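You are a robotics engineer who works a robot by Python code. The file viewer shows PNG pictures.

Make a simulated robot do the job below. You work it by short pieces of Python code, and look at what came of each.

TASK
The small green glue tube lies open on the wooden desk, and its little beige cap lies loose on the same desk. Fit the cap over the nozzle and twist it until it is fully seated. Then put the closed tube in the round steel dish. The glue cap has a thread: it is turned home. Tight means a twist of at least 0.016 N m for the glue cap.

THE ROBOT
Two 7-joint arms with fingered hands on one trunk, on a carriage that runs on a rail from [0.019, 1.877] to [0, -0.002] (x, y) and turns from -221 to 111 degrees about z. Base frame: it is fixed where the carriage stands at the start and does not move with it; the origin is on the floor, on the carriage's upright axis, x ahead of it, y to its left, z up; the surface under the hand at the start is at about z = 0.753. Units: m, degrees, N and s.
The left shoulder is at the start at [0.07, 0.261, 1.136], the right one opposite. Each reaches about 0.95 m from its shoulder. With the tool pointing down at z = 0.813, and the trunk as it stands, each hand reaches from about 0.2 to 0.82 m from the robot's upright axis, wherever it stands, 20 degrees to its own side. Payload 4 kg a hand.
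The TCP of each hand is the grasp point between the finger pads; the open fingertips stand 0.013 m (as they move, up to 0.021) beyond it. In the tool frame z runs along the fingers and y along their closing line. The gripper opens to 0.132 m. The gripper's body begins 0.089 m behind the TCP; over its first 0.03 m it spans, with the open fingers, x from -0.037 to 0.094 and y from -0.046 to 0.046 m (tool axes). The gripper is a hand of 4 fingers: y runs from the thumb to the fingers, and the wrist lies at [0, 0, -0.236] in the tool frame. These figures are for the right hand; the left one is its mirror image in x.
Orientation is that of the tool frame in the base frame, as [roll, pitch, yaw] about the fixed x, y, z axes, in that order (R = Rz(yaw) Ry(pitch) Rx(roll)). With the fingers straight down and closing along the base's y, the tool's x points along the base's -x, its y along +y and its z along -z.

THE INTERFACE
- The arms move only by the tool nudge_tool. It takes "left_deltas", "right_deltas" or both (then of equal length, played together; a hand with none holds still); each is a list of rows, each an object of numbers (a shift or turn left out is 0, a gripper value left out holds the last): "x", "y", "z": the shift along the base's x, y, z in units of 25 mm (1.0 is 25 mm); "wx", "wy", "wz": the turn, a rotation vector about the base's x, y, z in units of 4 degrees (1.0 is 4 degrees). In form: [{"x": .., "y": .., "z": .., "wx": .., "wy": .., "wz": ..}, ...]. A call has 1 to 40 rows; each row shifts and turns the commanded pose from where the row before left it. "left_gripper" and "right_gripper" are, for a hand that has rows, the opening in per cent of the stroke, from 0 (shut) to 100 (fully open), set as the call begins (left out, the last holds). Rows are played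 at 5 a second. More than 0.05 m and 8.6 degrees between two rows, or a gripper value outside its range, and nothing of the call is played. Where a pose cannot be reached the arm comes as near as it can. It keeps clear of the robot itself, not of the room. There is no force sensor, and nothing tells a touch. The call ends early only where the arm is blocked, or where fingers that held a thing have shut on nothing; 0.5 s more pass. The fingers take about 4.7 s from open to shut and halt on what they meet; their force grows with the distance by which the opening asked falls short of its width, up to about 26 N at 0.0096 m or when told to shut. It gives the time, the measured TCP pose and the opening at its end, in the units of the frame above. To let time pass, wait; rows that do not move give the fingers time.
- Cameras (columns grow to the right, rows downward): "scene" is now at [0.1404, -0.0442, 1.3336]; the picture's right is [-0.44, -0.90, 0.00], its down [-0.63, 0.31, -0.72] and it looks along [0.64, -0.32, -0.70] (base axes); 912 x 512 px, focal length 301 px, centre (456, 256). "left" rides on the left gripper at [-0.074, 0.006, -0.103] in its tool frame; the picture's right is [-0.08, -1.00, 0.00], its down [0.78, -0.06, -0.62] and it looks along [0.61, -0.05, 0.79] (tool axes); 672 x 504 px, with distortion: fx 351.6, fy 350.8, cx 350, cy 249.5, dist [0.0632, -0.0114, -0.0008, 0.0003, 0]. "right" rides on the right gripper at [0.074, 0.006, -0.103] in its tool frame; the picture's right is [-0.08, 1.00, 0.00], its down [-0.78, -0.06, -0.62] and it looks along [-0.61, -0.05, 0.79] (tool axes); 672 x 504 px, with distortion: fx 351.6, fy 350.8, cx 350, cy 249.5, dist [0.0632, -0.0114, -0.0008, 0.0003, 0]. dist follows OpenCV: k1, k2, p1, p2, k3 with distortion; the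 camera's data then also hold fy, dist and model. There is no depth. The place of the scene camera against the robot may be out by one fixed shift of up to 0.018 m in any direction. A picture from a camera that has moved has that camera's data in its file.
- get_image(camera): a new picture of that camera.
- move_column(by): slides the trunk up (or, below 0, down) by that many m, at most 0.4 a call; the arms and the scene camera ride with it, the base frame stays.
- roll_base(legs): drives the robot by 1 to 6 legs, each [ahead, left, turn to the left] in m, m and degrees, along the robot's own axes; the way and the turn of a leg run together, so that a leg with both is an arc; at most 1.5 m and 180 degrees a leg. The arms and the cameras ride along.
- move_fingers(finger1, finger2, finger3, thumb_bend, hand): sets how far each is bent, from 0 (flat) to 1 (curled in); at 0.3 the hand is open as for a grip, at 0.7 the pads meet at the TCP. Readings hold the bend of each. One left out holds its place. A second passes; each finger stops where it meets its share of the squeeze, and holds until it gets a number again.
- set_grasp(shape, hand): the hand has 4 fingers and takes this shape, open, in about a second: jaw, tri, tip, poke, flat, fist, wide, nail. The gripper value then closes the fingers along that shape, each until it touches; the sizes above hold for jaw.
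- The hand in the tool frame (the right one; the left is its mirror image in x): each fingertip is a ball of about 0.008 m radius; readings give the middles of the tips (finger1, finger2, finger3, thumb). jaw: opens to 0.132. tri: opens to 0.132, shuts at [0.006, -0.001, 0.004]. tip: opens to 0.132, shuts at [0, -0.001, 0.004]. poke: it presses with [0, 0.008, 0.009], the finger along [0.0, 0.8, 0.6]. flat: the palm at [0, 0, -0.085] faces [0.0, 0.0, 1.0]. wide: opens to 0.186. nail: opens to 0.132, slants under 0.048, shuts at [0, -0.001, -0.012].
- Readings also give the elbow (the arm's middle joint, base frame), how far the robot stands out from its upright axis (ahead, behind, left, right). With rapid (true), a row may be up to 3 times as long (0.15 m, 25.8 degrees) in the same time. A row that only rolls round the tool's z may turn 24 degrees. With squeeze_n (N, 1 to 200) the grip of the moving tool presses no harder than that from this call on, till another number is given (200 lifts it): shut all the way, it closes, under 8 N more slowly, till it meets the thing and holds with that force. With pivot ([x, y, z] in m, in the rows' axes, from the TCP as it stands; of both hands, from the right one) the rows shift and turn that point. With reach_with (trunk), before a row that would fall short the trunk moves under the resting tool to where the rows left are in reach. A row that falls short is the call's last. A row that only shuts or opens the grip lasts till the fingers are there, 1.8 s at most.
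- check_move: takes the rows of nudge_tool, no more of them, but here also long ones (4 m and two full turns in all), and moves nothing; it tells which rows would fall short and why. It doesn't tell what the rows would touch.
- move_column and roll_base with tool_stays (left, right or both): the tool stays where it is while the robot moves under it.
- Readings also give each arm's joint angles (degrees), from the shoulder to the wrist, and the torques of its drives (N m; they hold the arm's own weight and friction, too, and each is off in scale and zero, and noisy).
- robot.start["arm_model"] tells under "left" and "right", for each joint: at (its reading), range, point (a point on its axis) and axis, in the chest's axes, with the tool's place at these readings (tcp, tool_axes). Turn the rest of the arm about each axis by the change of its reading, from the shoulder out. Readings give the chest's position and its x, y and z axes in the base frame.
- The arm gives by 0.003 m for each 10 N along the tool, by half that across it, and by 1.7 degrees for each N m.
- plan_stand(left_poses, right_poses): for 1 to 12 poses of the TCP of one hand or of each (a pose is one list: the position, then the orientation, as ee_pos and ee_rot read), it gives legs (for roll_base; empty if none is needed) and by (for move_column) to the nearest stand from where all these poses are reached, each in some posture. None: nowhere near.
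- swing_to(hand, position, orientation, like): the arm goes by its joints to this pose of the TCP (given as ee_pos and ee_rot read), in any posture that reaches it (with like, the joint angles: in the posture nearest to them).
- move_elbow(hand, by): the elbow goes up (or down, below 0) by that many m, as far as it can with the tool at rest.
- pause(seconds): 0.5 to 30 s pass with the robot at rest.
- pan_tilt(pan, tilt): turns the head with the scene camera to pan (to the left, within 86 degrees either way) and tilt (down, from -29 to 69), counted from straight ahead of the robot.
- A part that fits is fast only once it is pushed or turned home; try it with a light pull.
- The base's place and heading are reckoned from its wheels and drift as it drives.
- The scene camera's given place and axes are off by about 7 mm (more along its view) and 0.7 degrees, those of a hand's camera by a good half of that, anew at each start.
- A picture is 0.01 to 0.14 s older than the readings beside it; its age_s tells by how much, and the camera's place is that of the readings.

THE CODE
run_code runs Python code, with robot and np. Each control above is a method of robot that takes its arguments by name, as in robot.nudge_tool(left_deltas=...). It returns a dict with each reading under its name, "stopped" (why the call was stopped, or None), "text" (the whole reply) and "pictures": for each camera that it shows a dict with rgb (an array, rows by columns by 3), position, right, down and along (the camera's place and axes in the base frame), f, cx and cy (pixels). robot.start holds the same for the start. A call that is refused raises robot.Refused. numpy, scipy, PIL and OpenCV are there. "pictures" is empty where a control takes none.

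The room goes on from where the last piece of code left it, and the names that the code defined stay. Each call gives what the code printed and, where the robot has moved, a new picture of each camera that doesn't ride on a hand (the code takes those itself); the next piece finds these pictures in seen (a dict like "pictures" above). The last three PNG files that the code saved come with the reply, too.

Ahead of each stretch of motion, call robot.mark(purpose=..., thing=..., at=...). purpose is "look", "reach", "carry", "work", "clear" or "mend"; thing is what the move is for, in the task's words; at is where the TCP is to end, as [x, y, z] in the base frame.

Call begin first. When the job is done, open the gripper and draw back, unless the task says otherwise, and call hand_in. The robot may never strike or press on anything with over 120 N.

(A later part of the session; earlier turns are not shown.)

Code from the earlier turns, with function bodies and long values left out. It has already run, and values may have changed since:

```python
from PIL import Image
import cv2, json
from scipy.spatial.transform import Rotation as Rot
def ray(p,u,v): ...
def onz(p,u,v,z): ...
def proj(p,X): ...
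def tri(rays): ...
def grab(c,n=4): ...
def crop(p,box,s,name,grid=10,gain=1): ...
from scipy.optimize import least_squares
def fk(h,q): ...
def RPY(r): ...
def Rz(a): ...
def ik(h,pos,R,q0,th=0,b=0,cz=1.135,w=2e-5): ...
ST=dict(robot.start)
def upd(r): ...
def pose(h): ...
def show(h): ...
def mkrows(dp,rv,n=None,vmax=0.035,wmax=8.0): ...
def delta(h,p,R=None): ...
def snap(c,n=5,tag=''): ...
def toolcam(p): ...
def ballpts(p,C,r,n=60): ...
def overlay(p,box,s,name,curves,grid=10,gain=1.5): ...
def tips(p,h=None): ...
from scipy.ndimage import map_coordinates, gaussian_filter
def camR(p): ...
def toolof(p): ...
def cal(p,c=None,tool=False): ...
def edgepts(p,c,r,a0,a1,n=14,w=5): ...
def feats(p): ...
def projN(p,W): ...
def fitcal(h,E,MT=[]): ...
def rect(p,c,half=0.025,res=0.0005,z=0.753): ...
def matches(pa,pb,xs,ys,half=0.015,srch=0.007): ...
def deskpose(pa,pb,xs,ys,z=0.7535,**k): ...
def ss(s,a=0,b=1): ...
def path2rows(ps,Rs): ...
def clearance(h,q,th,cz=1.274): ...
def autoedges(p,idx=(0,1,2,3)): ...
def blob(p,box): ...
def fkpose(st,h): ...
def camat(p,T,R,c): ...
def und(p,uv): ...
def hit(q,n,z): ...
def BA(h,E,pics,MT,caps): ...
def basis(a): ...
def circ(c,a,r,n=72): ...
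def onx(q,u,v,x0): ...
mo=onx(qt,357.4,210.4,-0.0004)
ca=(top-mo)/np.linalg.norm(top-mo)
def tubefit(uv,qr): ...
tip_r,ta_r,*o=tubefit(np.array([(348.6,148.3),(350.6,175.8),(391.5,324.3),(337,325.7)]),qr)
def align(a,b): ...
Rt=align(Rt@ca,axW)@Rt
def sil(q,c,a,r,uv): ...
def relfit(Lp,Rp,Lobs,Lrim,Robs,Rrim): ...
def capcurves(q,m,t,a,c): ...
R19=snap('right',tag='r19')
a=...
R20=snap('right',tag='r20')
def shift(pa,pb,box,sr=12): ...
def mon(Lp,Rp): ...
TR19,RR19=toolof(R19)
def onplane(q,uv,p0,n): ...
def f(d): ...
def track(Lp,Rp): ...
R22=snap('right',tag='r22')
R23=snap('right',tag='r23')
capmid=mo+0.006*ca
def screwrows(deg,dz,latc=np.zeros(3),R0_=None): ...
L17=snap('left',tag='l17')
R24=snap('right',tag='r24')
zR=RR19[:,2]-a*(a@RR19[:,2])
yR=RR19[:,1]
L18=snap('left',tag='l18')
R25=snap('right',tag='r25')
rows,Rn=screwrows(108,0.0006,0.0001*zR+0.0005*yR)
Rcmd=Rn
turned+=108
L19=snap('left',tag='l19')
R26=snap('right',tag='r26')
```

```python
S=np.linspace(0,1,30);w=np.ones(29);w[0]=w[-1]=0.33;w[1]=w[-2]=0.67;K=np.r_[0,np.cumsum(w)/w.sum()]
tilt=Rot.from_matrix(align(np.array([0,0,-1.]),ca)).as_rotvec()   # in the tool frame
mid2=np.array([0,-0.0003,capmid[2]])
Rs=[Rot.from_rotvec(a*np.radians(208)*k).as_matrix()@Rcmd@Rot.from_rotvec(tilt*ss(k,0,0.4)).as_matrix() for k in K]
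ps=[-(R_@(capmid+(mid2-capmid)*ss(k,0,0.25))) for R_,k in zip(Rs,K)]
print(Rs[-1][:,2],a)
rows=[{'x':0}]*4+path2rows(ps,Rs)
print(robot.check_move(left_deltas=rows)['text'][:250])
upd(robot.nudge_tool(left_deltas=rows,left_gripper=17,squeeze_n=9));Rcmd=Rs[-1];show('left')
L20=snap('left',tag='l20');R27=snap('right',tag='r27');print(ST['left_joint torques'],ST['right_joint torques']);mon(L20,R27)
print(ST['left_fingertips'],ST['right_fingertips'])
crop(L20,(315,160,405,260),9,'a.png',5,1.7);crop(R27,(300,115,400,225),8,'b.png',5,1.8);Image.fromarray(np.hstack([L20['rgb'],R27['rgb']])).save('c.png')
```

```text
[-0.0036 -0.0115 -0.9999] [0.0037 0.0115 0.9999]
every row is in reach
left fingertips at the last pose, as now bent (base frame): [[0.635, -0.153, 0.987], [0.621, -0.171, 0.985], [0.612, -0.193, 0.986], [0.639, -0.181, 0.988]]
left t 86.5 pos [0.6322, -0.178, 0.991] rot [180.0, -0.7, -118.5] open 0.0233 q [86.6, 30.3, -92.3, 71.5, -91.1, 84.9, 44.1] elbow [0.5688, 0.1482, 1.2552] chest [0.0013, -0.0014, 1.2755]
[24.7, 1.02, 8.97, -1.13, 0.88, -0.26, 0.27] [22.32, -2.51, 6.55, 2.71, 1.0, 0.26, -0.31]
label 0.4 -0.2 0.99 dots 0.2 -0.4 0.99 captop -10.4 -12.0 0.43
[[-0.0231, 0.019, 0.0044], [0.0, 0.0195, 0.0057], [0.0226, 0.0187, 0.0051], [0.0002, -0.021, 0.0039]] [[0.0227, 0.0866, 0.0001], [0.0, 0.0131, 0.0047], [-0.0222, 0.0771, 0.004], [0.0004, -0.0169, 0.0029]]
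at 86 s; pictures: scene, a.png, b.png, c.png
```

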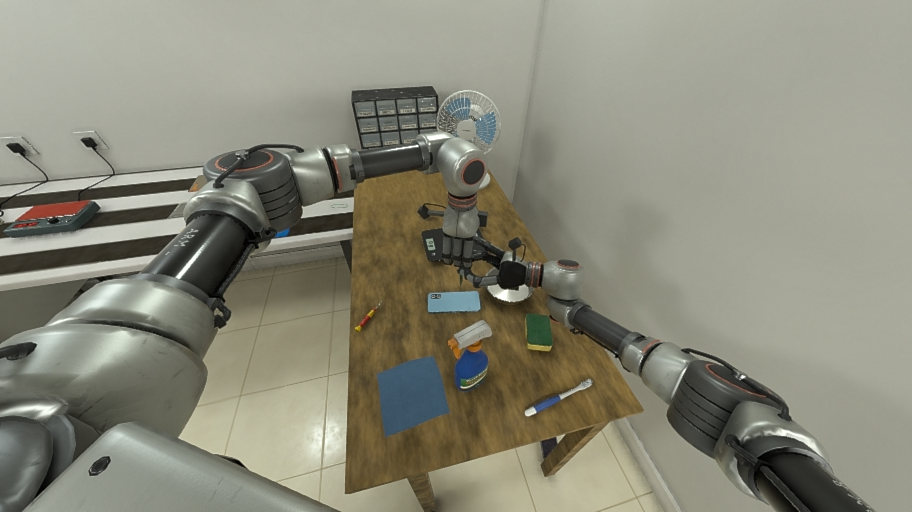

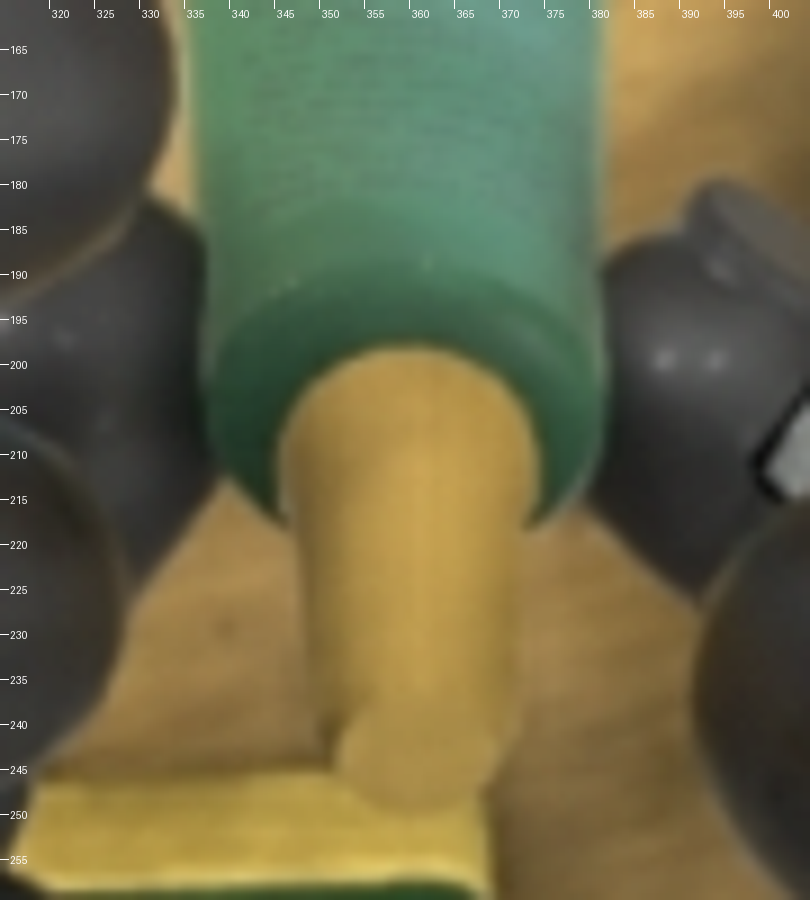

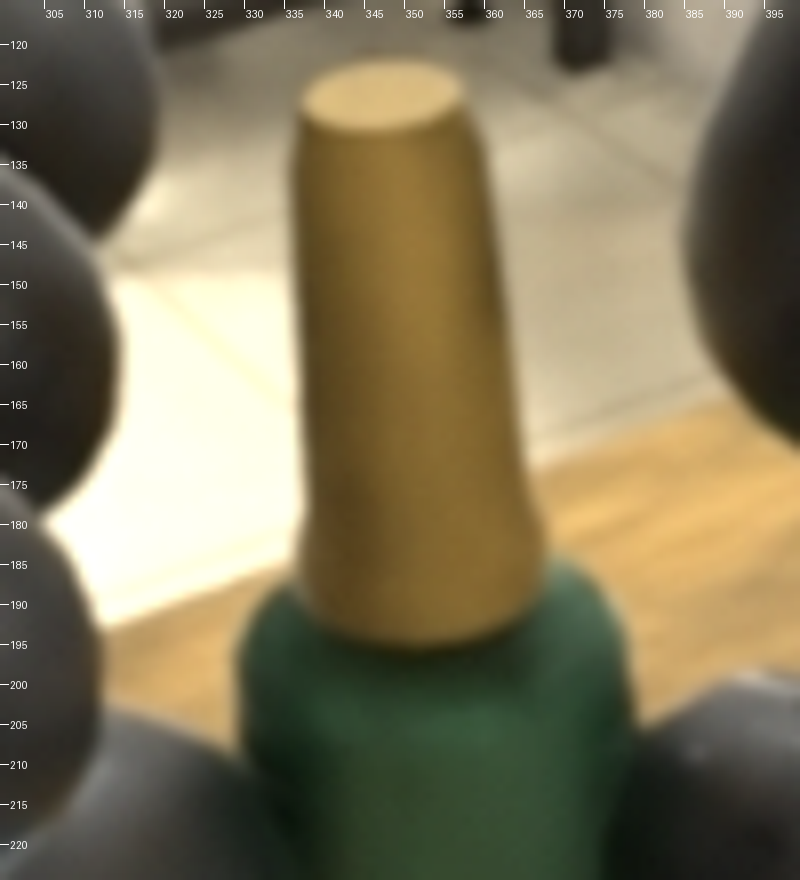

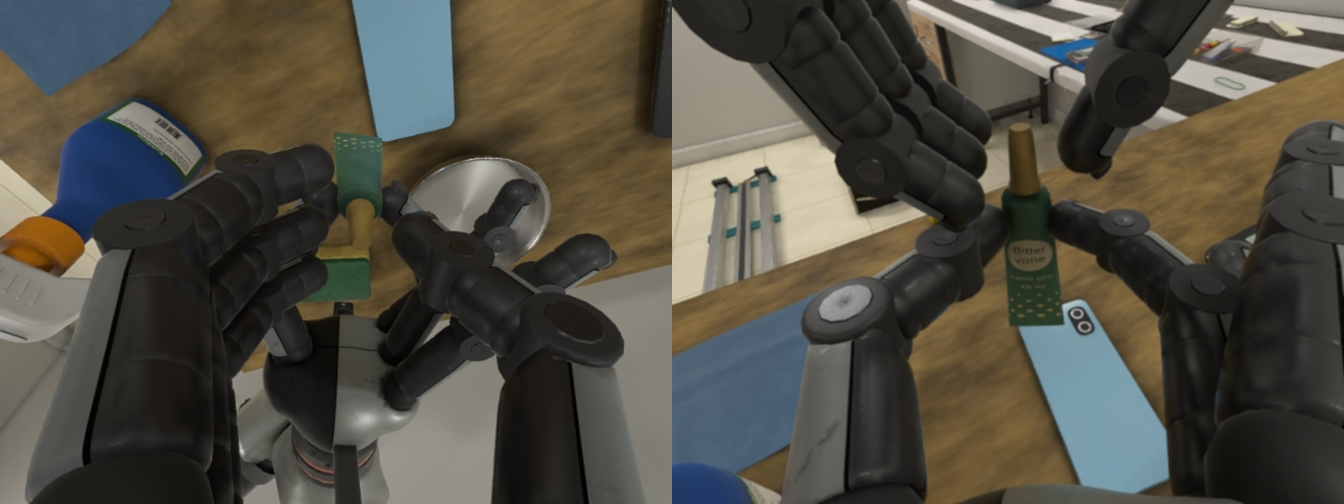

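```python
def tubepose(Rp,ref=None):
    # tube pose in the right tool frame from patches on its face, against R19
    qr=cal(R19,tool=True);R0t=Rot.from_rotvec(np.radians([-1.9512,5.2283,0.0723])).as_matrix()
    out=[]
    for box,hh in [((336,242,358,266),0.0045),((358,242,380,266),0.0045),((341,274,380,292),0.003),((334,296,358,328),0.001),((368,296,395,328),0.001),((352,296,376,328),0.001)]:
        uv=np.array([(box[0]+box[2])/2-.5,(box[1]+box[3])/2-.5]);X=onplane(qr,uv,tip_r-hh*R0t[:,2],R0t[:,2]);s=shiftf(R19,Rp,box,7);out.append((X,uv+s[:2],s[2]))
    g=tip_r-0.0295*ta_r
    def f(x): return np.r_[np.concatenate([projN(qr,[Rot.from_rotvec(x[3:]).apply(X-g)+g+x[:3]])[0]-uv for X,uv,_ in out])/0.15,x[:3]/0.0004]
    s=least_squares(f,np.zeros(6),x_scale=[1e-3]*3+[1e-2]*3,loss='soft_l1');x=s.x
    print('tube shift mm',(x[:3]*1e3).round(2),'twist,pitch,yaw',np.degrees(x[3:]).round(2),'cost',round(s.cost,1),'mincorr',round(min(o[2] for o in out),2))
    Rr=Rot.from_rotvec(x[3:]);return Rr.apply(tip_r-g)+g+x[:3],Rr.apply(ta_r)
def shiftf(pa,pb,box,sr=7):
    def g(p,m):
        x=np.log(p['rgb'].astype(np.float32).mean(2)+5);x=(gaussian_filter(x,0.7)-gaussian_filter(x,3))[box[1]-m:box[3]+m,box[0]-m:box[2]+m]
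        return cv2.resize(x,None,fx=16,fy=16,interpolation=cv2.INTER_LANCZOS4)
    r=cv2.matchTemplate(g(pb,sr),g(pa,2)[32:-32,32:-32],cv2.TM_CCOEFF_NORMED);j,i=np.unravel_index(r.argmax(),r.shape);return np.array([i/16-sr,j/16-sr,r.max()])
TP={}
for p in (R20,R22,R23,R24,R25,R26,R27): print(p['tag'],end=' ');TP[p['tag']]=tubepose(p)
def topdepth(p,uv):
    t_,a_=TP[p['tag']];qr=cal(p,tool=True)
    s=least_squares(lambda s:projN(qr,[t_+s[0]*a_])[0]-uv,[0.007],x_scale=1e-3);return s.x[0]*1e3,s.fun
print(topdepth(R24,(344.5,126.0)),topdepth(R27,(347.3,126.4)))
qr=cal(R27,tool=True);t_,a_=TP['r27']
s=least_squares(lambda s:sil(qr,t_+s[0]*a_,a_,0.0056,np.array([(336.7,187),(339,191.3),(345,194.4),(352,195.4),(359,194),(365,190.5),(367.8,185)])),[-0.014],x_scale=1e-3);print(s.x,s.fun)
t_,a_=TP['r24']
s=least_squares(lambda s:sil(qr,t_+s[0]*a_,a_,0.0056,np.array([(353,194.8),(359,193),(364,189.7),(366.3,184)])),[-0.014],x_scale=1e-3);print(s.x,s.fun)
```

```text
r20 tube shift mm [-0.29  0.02 -0.08] twist,pitch,yaw [0.17 0.43 0.14] cost 0.5 mincorr 0.98
r22 tube shift mm [ 0.02  0.02 -0.  ] twist,pitch,yaw [-0.01  0.09 -0.01] cost 0.1 mincorr 0.99
r23 tube shift mm [-0.16  0.02 -0.07] twist,pitch,yaw [0.09 0.81 0.01] cost 0.5 mincorr 0.99
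r24 tube shift mm [-0.12  0.02 -0.04] twist,pitch,yaw [-0.83  2.17 -0.52] cost 1.0 mincorr 0.87
r25 tube shift mm [-0.11 -0.01  0.04] twist,pitch,yaw [-0.75  0.79 -0.81] cost 0.6 mincorr 0.97
r26 tube shift mm [-0.05  0.2   0.06] twist,pitch,yaw [-0.9   1.26  0.43] cost 0.9 mincorr 0.93
r27 tube shift mm [0.06 0.17 0.07] twist,pitch,yaw [-0.36  0.18  0.12] cost 0.3 mincorr 0.98
(np.float64(8.168412015478987), array([ 0.5374, -0.0554])) (np.float64(7.137147313914593), array([-0.0806,  0.0068]))
[-0.0142] [-0.3946 -0.4578 -0.1134  0.3355  0.1947 -0.1678 -0.4949]
[-0.0132] [ 0.2572  0.0284 -0.2672 -1.002 ]
at 86 s; pictures: none, as the robot has not moved
```

```python
rows=mkrows([0,0,0],a*100,n=7)
print(robot.check_move(left_deltas=rows)['text'][:250])
upd(robot.nudge_tool(left_deltas=rows));Rcmd=Rot.from_rotvec(a*np.radians(100)).as_matrix()@Rcmd;show('left')
L21=snap('left',tag='l21');R28=snap('right',tag='r28');tubepose(R28)
crop(L21,(315,160,405,260),9,'a.png',5,1.7);crop(R28,(300,115,400,225),8,'b.png',5,1.8);
```

```text
every row is in reach
left fingertips at the last pose, as now bent (base frame): [[0.604, -0.188, 0.986], [0.626, -0.195, 0.986], [0.648, -0.202, 0.986], [0.639, -0.157, 0.988]]
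Traceback (most recent call last):
  File "code52", line 4, in <module>
    upd(robot.nudge_tool(left_deltas=rows));Rcmd=Rot.from_rotvec(a*np.radians(100)).as_matrix()@Rcmd;show('left')
        ~~~~~~~~~~~~~~~~^^^^^^^^^^^^^^^^^^
Refused: row 4 steps farther than a row can; nothing moved
at 86 s; pictures: scene
```

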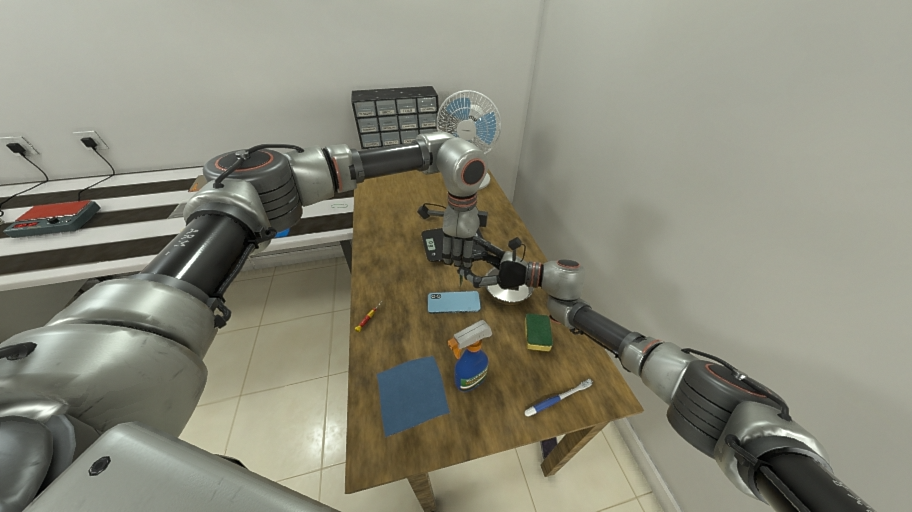

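```python
rows=mkrows([0,0,0],a*100,n=9)
upd(robot.nudge_tool(left_deltas=rows));Rcmd=Rot.from_rotvec(a*np.radians(100)).as_matrix()@Rcmd;show('left')
L21=snap('left',tag='l21');R28=snap('right',tag='r28');tubepose(R28)
qt=cal(L21,tool=True)
crop(L21,(315,160,405,260),9,'a.png',5,1.7);crop(R28,(300,115,400,225),8,'b.png',5,1.8);
print(onz(qt,360.8,242.7,-0.0032),onz(qt,360,210.3,0.0182))
```

```text
left t 88.5 pos [0.6325, -0.178, 0.9909] rot [179.2, 0.1, -18.2] open 0.0234 q [86.3, 30.3, -91.8, 71.4, -91.4, 85.1, 144.2] elbow [0.5656, 0.1472, 1.2523] chest [0.0011, -0.0012, 1.2755]
tube shift mm [0.05 0.16 0.11] twist,pitch,yaw [-0.33  0.15  0.1 ] cost 0.2 mincorr 0.98
[-0.0005  0.0001 -0.0032] [-0.0005  0.      0.0182]
at 89 s; pictures: scene, a.png, b.png
```

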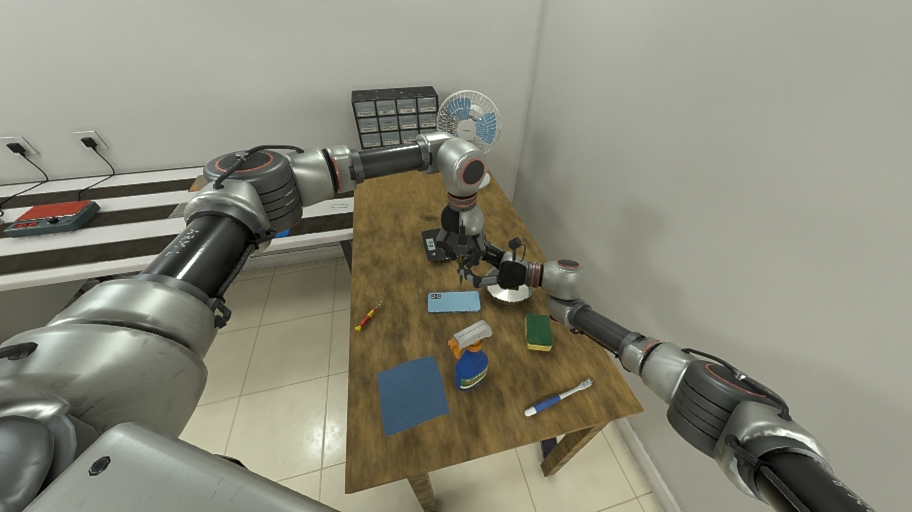

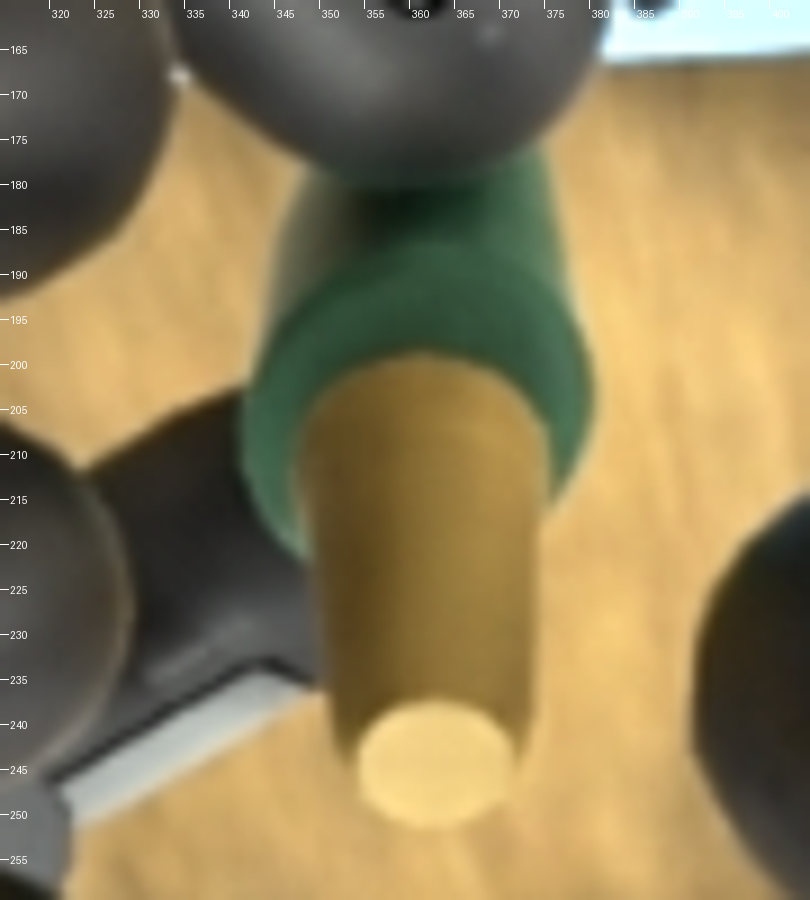

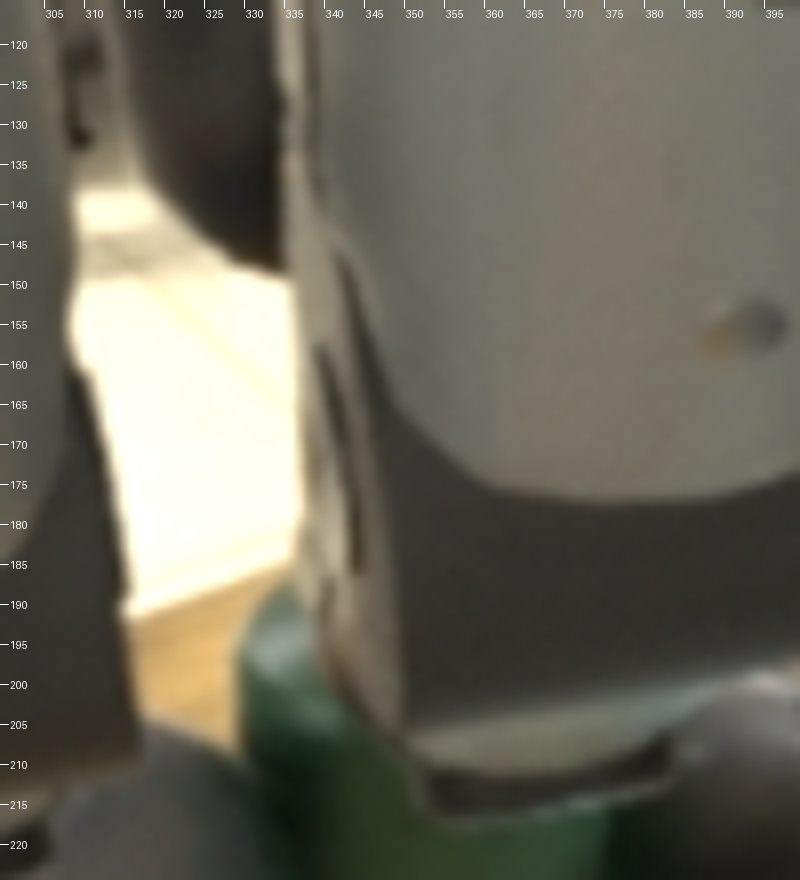

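```python
upd(robot.move_fingers(finger2=0.74,thumb_bend=0.74,hand='left'));show('left')
L22=snap('left',tag='l22');R29=snap('right',tag='r29');tubepose(R29)
print(ST['left_fingertips'],ST['left_bend'],ST['right_fingertips']);print(ST['left_joint torques'],ST['right_joint torques'])
crop(L22,(315,160,405,260),9,'a.png',5,1.7);crop(R29,(300,115,400,335),4,'b.png',10,1.8);
```

```text
left t 89.8 pos [0.6326, -0.1779, 0.9913] rot [179.3, 0.1, -18.5] open 0.022 q [86.4, 30.3, -91.8, 71.4, -91.3, 85.1, 144.0] elbow [0.5656, 0.1472, 1.2523] chest [0.0012, -0.0011, 1.2755]
tube shift mm [-0.15  0.14  0.11] twist,pitch,yaw [-0.06  3.77  0.39] cost 3.1 mincorr 0.75
[[-0.0231, 0.019, 0.0044], [-0.0004, 0.0123, 0.0035], [0.0226, 0.0187, 0.0051], [0.0, -0.0105, 0.0027]] [0.64, 0.68, 0.64, 0.69] [[0.0227, 0.0866, 0.0001], [0.0, 0.0131, 0.0047], [-0.0222, 0.0771, 0.004], [0.0004, -0.0169, 0.0029]]
[23.98, 1.09, 9.36, -1.75, 1.1, -0.27, 0.34] [21.9, -2.65, 7.06, 2.29, 1.15, 0.53, -0.16]
at 90 s; pictures: scene, a.png, b.png
```

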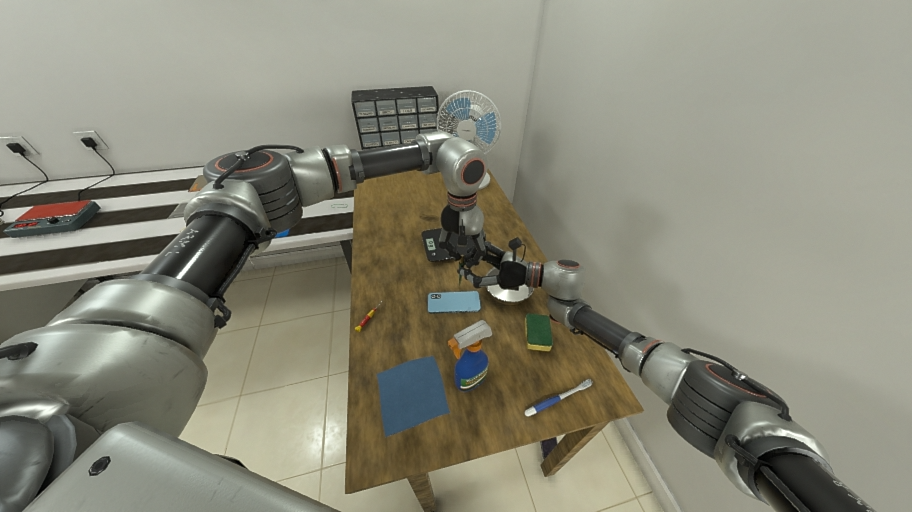

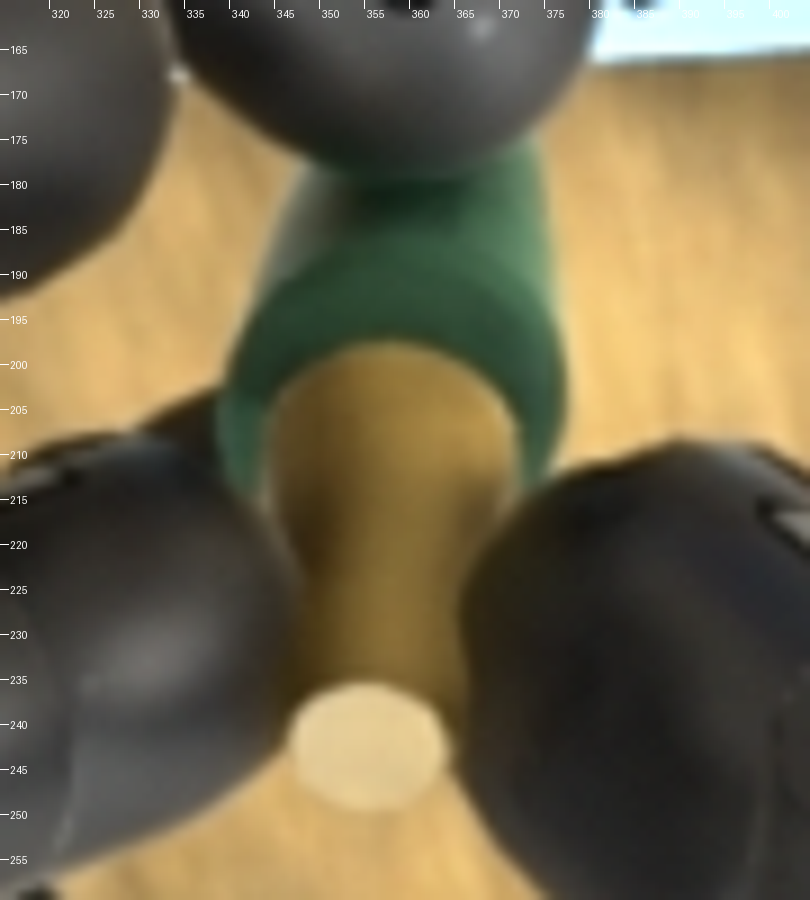

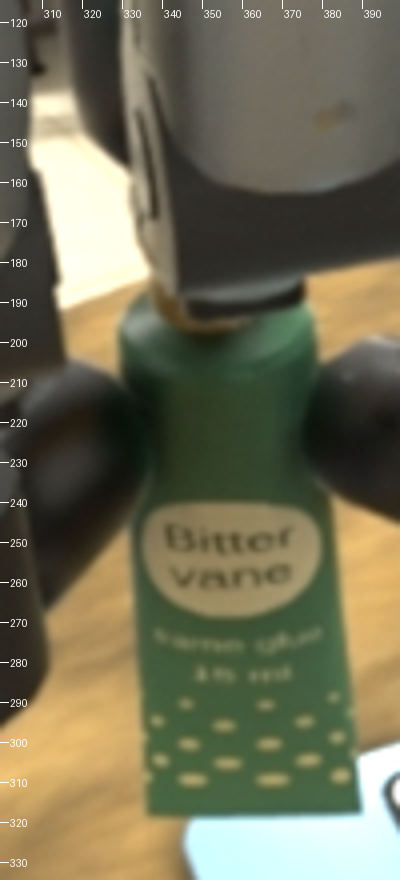

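```python
capmid=np.array([-0.0004,0.0014,0.004])
rows,Rn=screwrows(100,0.0004,0.0016*zR-0.0002*yR)
r=upd(robot.nudge_tool(left_deltas=rows));Rcmd=Rn;turned+=100;show('left')
L23=snap('left',tag='l23');R30=snap('right',tag='r30');TP['r30']=tubepose(R30)
print(ST['left_fingertips'],ST['left_bend'],ST['right_fingertips']);print(ST['left_joint torques'],ST['right_joint torques'])
crop(L23,(315,160,405,260),9,'a.png',5,1.7);crop(R30,(300,115,400,225),8,'b.png',5,1.8);
Image.fromarray(np.hstack([np.array(crop(p,(300,115,410,335),4,None,10,1.8)) for p in (R27,R30)])).save('c.png')
```

```text
left t 93.1 pos [0.6331, -0.1772, 0.9913] rot [179.8, -0.5, -118.6] open 0.0208 q [86.2, 30.1, -91.4, 71.1, -91.7, 85.5, 43.8] elbow [0.5696, 0.1483, 1.2524] chest [0.0012, -0.0012, 1.2755]
tube shift mm [0.04 0.04 0.03] twist,pitch,yaw [-1.17  1.11 -1.87] cost 1.7 mincorr 0.8
[[-0.0231, 0.019, 0.0044], [0.0005, 0.0134, 0.0042], [0.0226, 0.0187, 0.0051], [-0.0001, -0.0091, 0.0033]] [0.64, 0.67, 0.64, 0.7] [[0.0227, 0.0866, 0.0001], [0.0, 0.0131, 0.0047], [-0.0222, 0.0771, 0.004], [0.0004, -0.0169, 0.0029]]
[24.24, -0.2, 8.03, -0.65, 1.04, 0.14, 0.22] [22.99, -1.87, 7.79, 2.01, 1.38, 0.11, -0.12]
at 93 s; pictures: scene, a.png, b.png, c.png
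```

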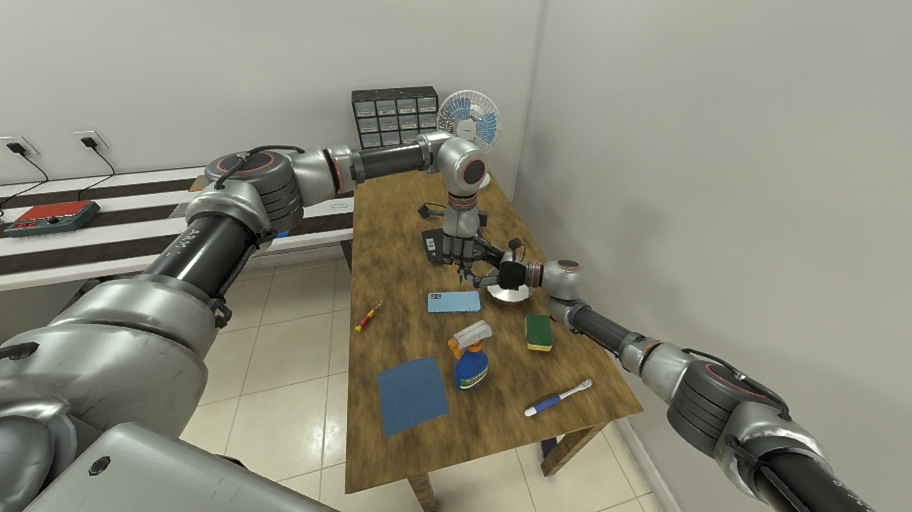

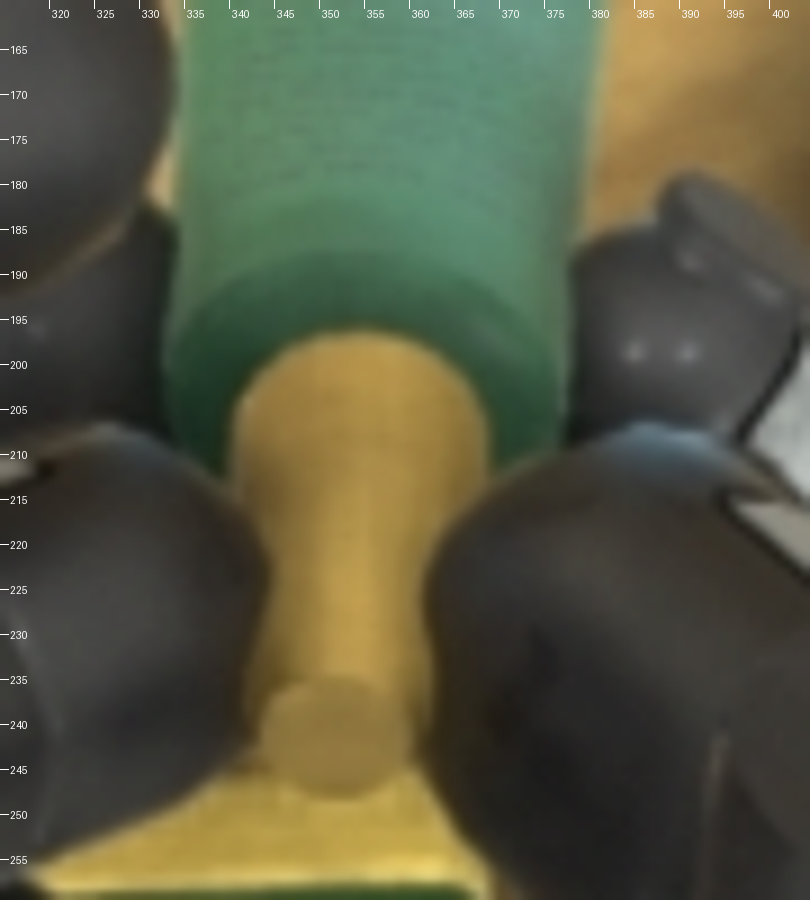

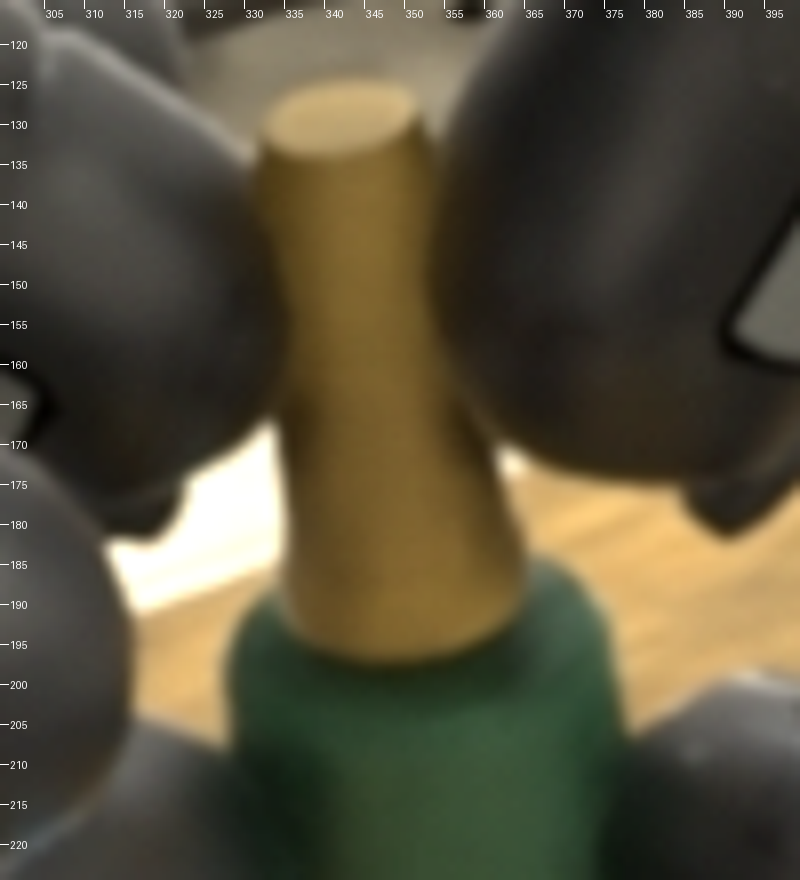

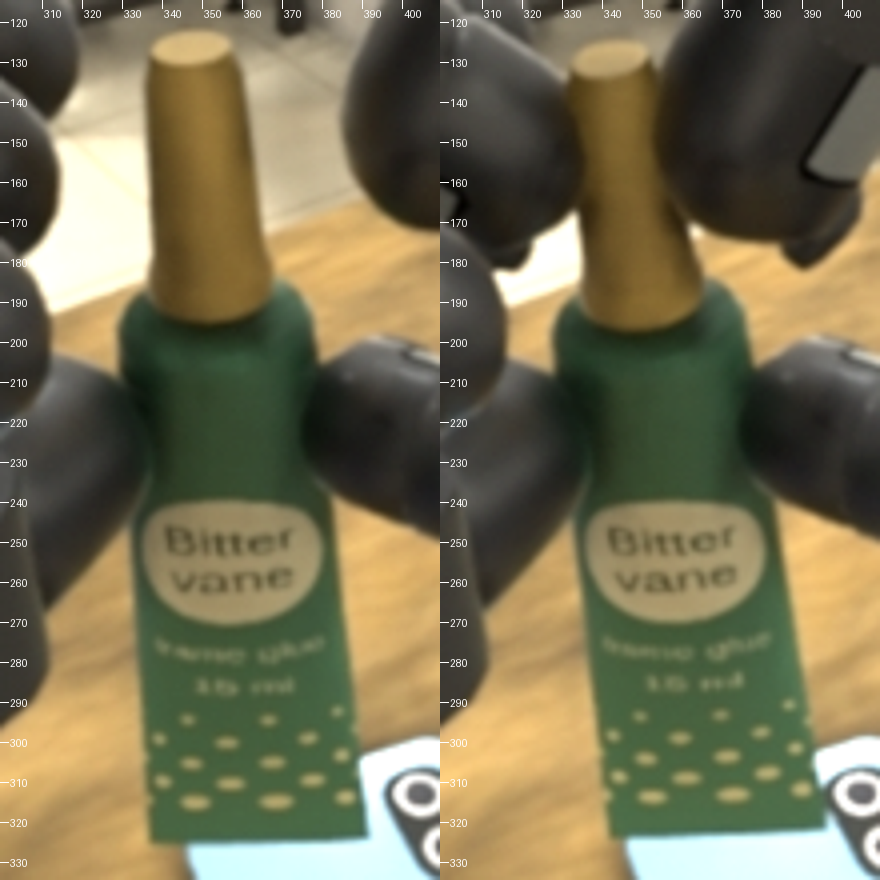

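```python
print(topdepth(R30,(342.1,129.2)))
capmid=np.array([-0.0004,0.0025,0.004])
def stroke(deg,dz,latc,n):
    global Rcmd,turned
    rows,Rn=screwrows(deg,dz,latc)
    r=upd(robot.nudge_tool(left_deltas=rows));Rcmd=Rn;turned+=deg;show('left')
    Lp=snap('left',tag='l'+n);Rp=snap('right',tag='r'+n);TP['r'+n]=tubepose(Rp)
    print(turned,ST['left_fingertips'],ST['left_bend'],ST['right_fingertips']);print(ST['left_joint torques'],ST['right_joint torques'])
    crop(Lp,(315,160,405,260),9,'a.png',5,1.7)
    Image.fromarray(np.hstack([np.array(crop(p,(300,115,410,335),5,None,10,1.8)) for p in (R27,Rp)])).save('c.png')
    return Lp,Rp
L31,R31=stroke(70,0.0003,0.0004*zR+0.0012*yR,'31')
```

```text
(np.float64(6.725026405449921), array([ 0.5958, -0.0793]))
left t 95.5 pos [0.6311, -0.1778, 0.9913] rot [-179.5, -0.1, 171.7] open 0.0208 q [86.8, 30.1, -92.4, 71.5, -91.1, 84.9, -25.5] elbow [0.5667, 0.1512, 1.2551] chest [0.0012, -0.001, 1.2752]
tube shift mm [-1.33  0.02 -0.11] twist,pitch,yaw [13.85 -0.94 -1.88] cost 133.8 mincorr 0.19
468 [[-0.0231, 0.019, 0.0044], [0.0005, 0.0134, 0.0042], [0.0226, 0.0187, 0.0051], [-0.0001, -0.0091, 0.0033]] [0.64, 0.67, 0.64, 0.7] [[0.0228, 0.0926, -0.004], [-0.0002, 0.007, 0.0025], [-0.0229, 0.0856, -0.0004], [-0.0002, -0.0103, 0.0025]]
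[24.32, -0.64, 7.74, -1.93, 0.97, -0.22, 0.3] [21.59, -2.78, 7.11, 3.54, 0.85, 0.32, -0.26]
at 95 s; pictures: scene, a.png, c.png
```

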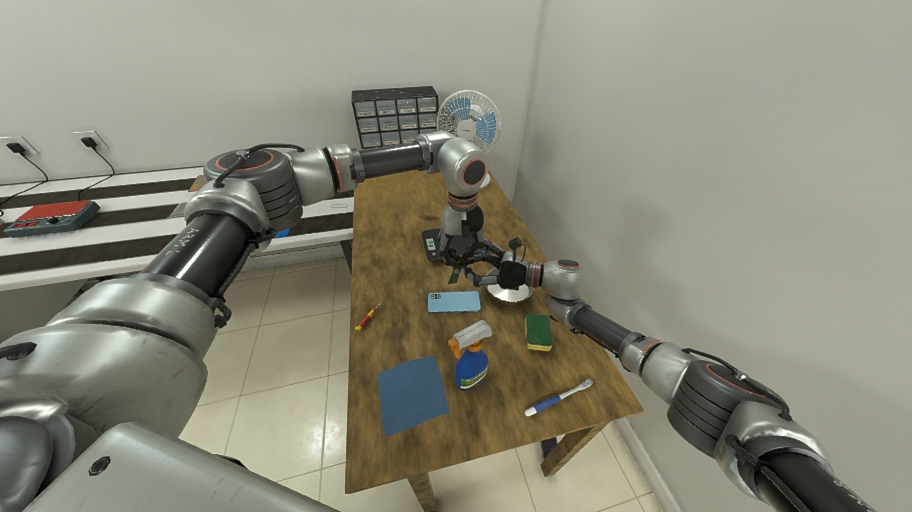

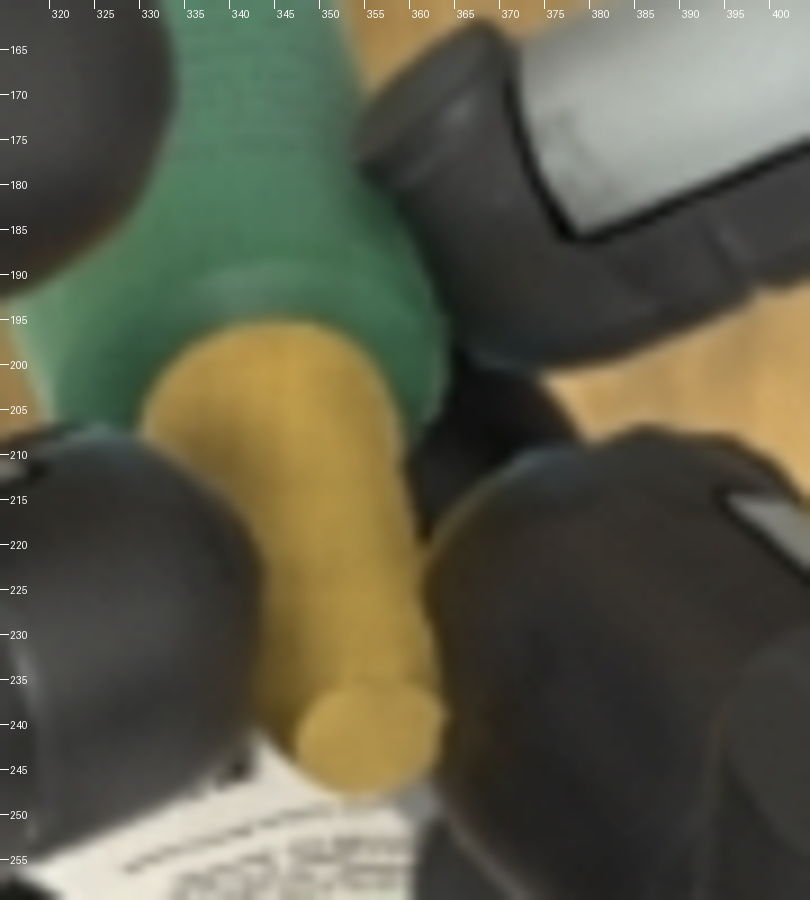

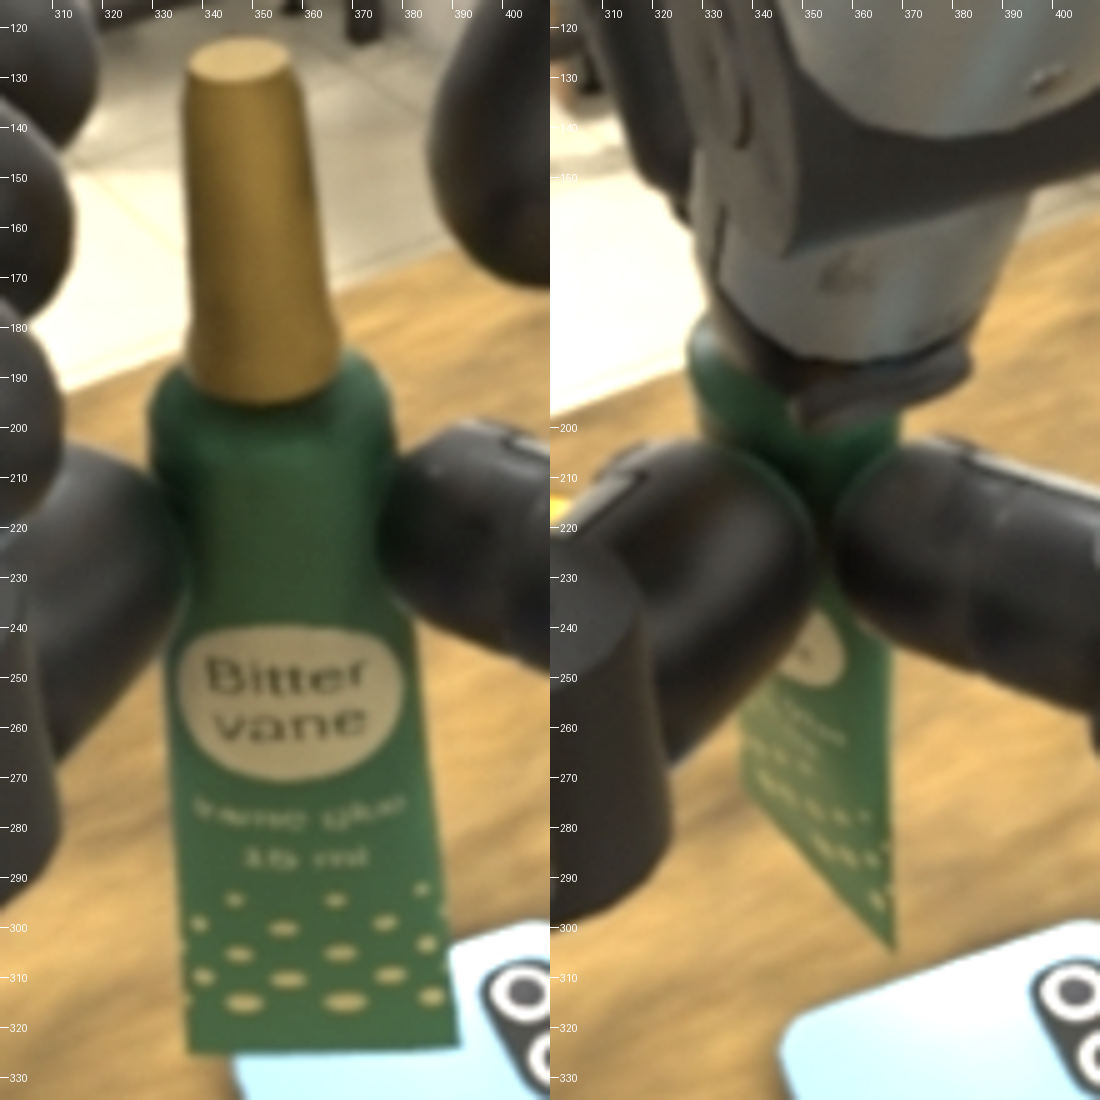

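```python
robot.mark(purpose='mend',thing='green glue tube',at=[0.633,-0.18,0.95])
upd(robot.nudge_tool(right_deltas=[{'x':0}]*4+mkrows([0,0,-0.008],[0,0,0],n=3),right_gripper=26));show('right')
L32=snap('left',tag='l32');R32=snap('right',tag='r32')
print(ST['left_fingertips'],ST['right_fingertips'])
crop(L32,(270,110,420,260),6,'a.png',10,1.5);crop(R32,(290,115,420,335),5,'b.png',10,1.8);Image.fromarray(np.hstack([L32['rgb'],R32['rgb']])).save('c.png')
```

```text
right t 98.3 pos [0.6268, -0.1852, 0.9511] rot [179.3, -84.3, 61.6] open 0.0336 q [55.0, 3.9, -85.5, 42.7, -13.6, 50.6, 153.7] elbow [0.1912, -0.4125, 1.0627] chest [0.0012, -0.0012, 1.2752]
[[-0.0231, 0.019, 0.0044], [0.0005, 0.0134, 0.0042], [0.0226, 0.0187, 0.0051], [0.0001, -0.0072, 0.0039]] [[0.0236, 0.101, -0.0111], [0.0002, 0.025, 0.0051], [-0.023, 0.1026, -0.0122], [-0.0001, -0.0258, 0.004]]
at 98 s; pictures: scene, a.png, b.png, c.png
```

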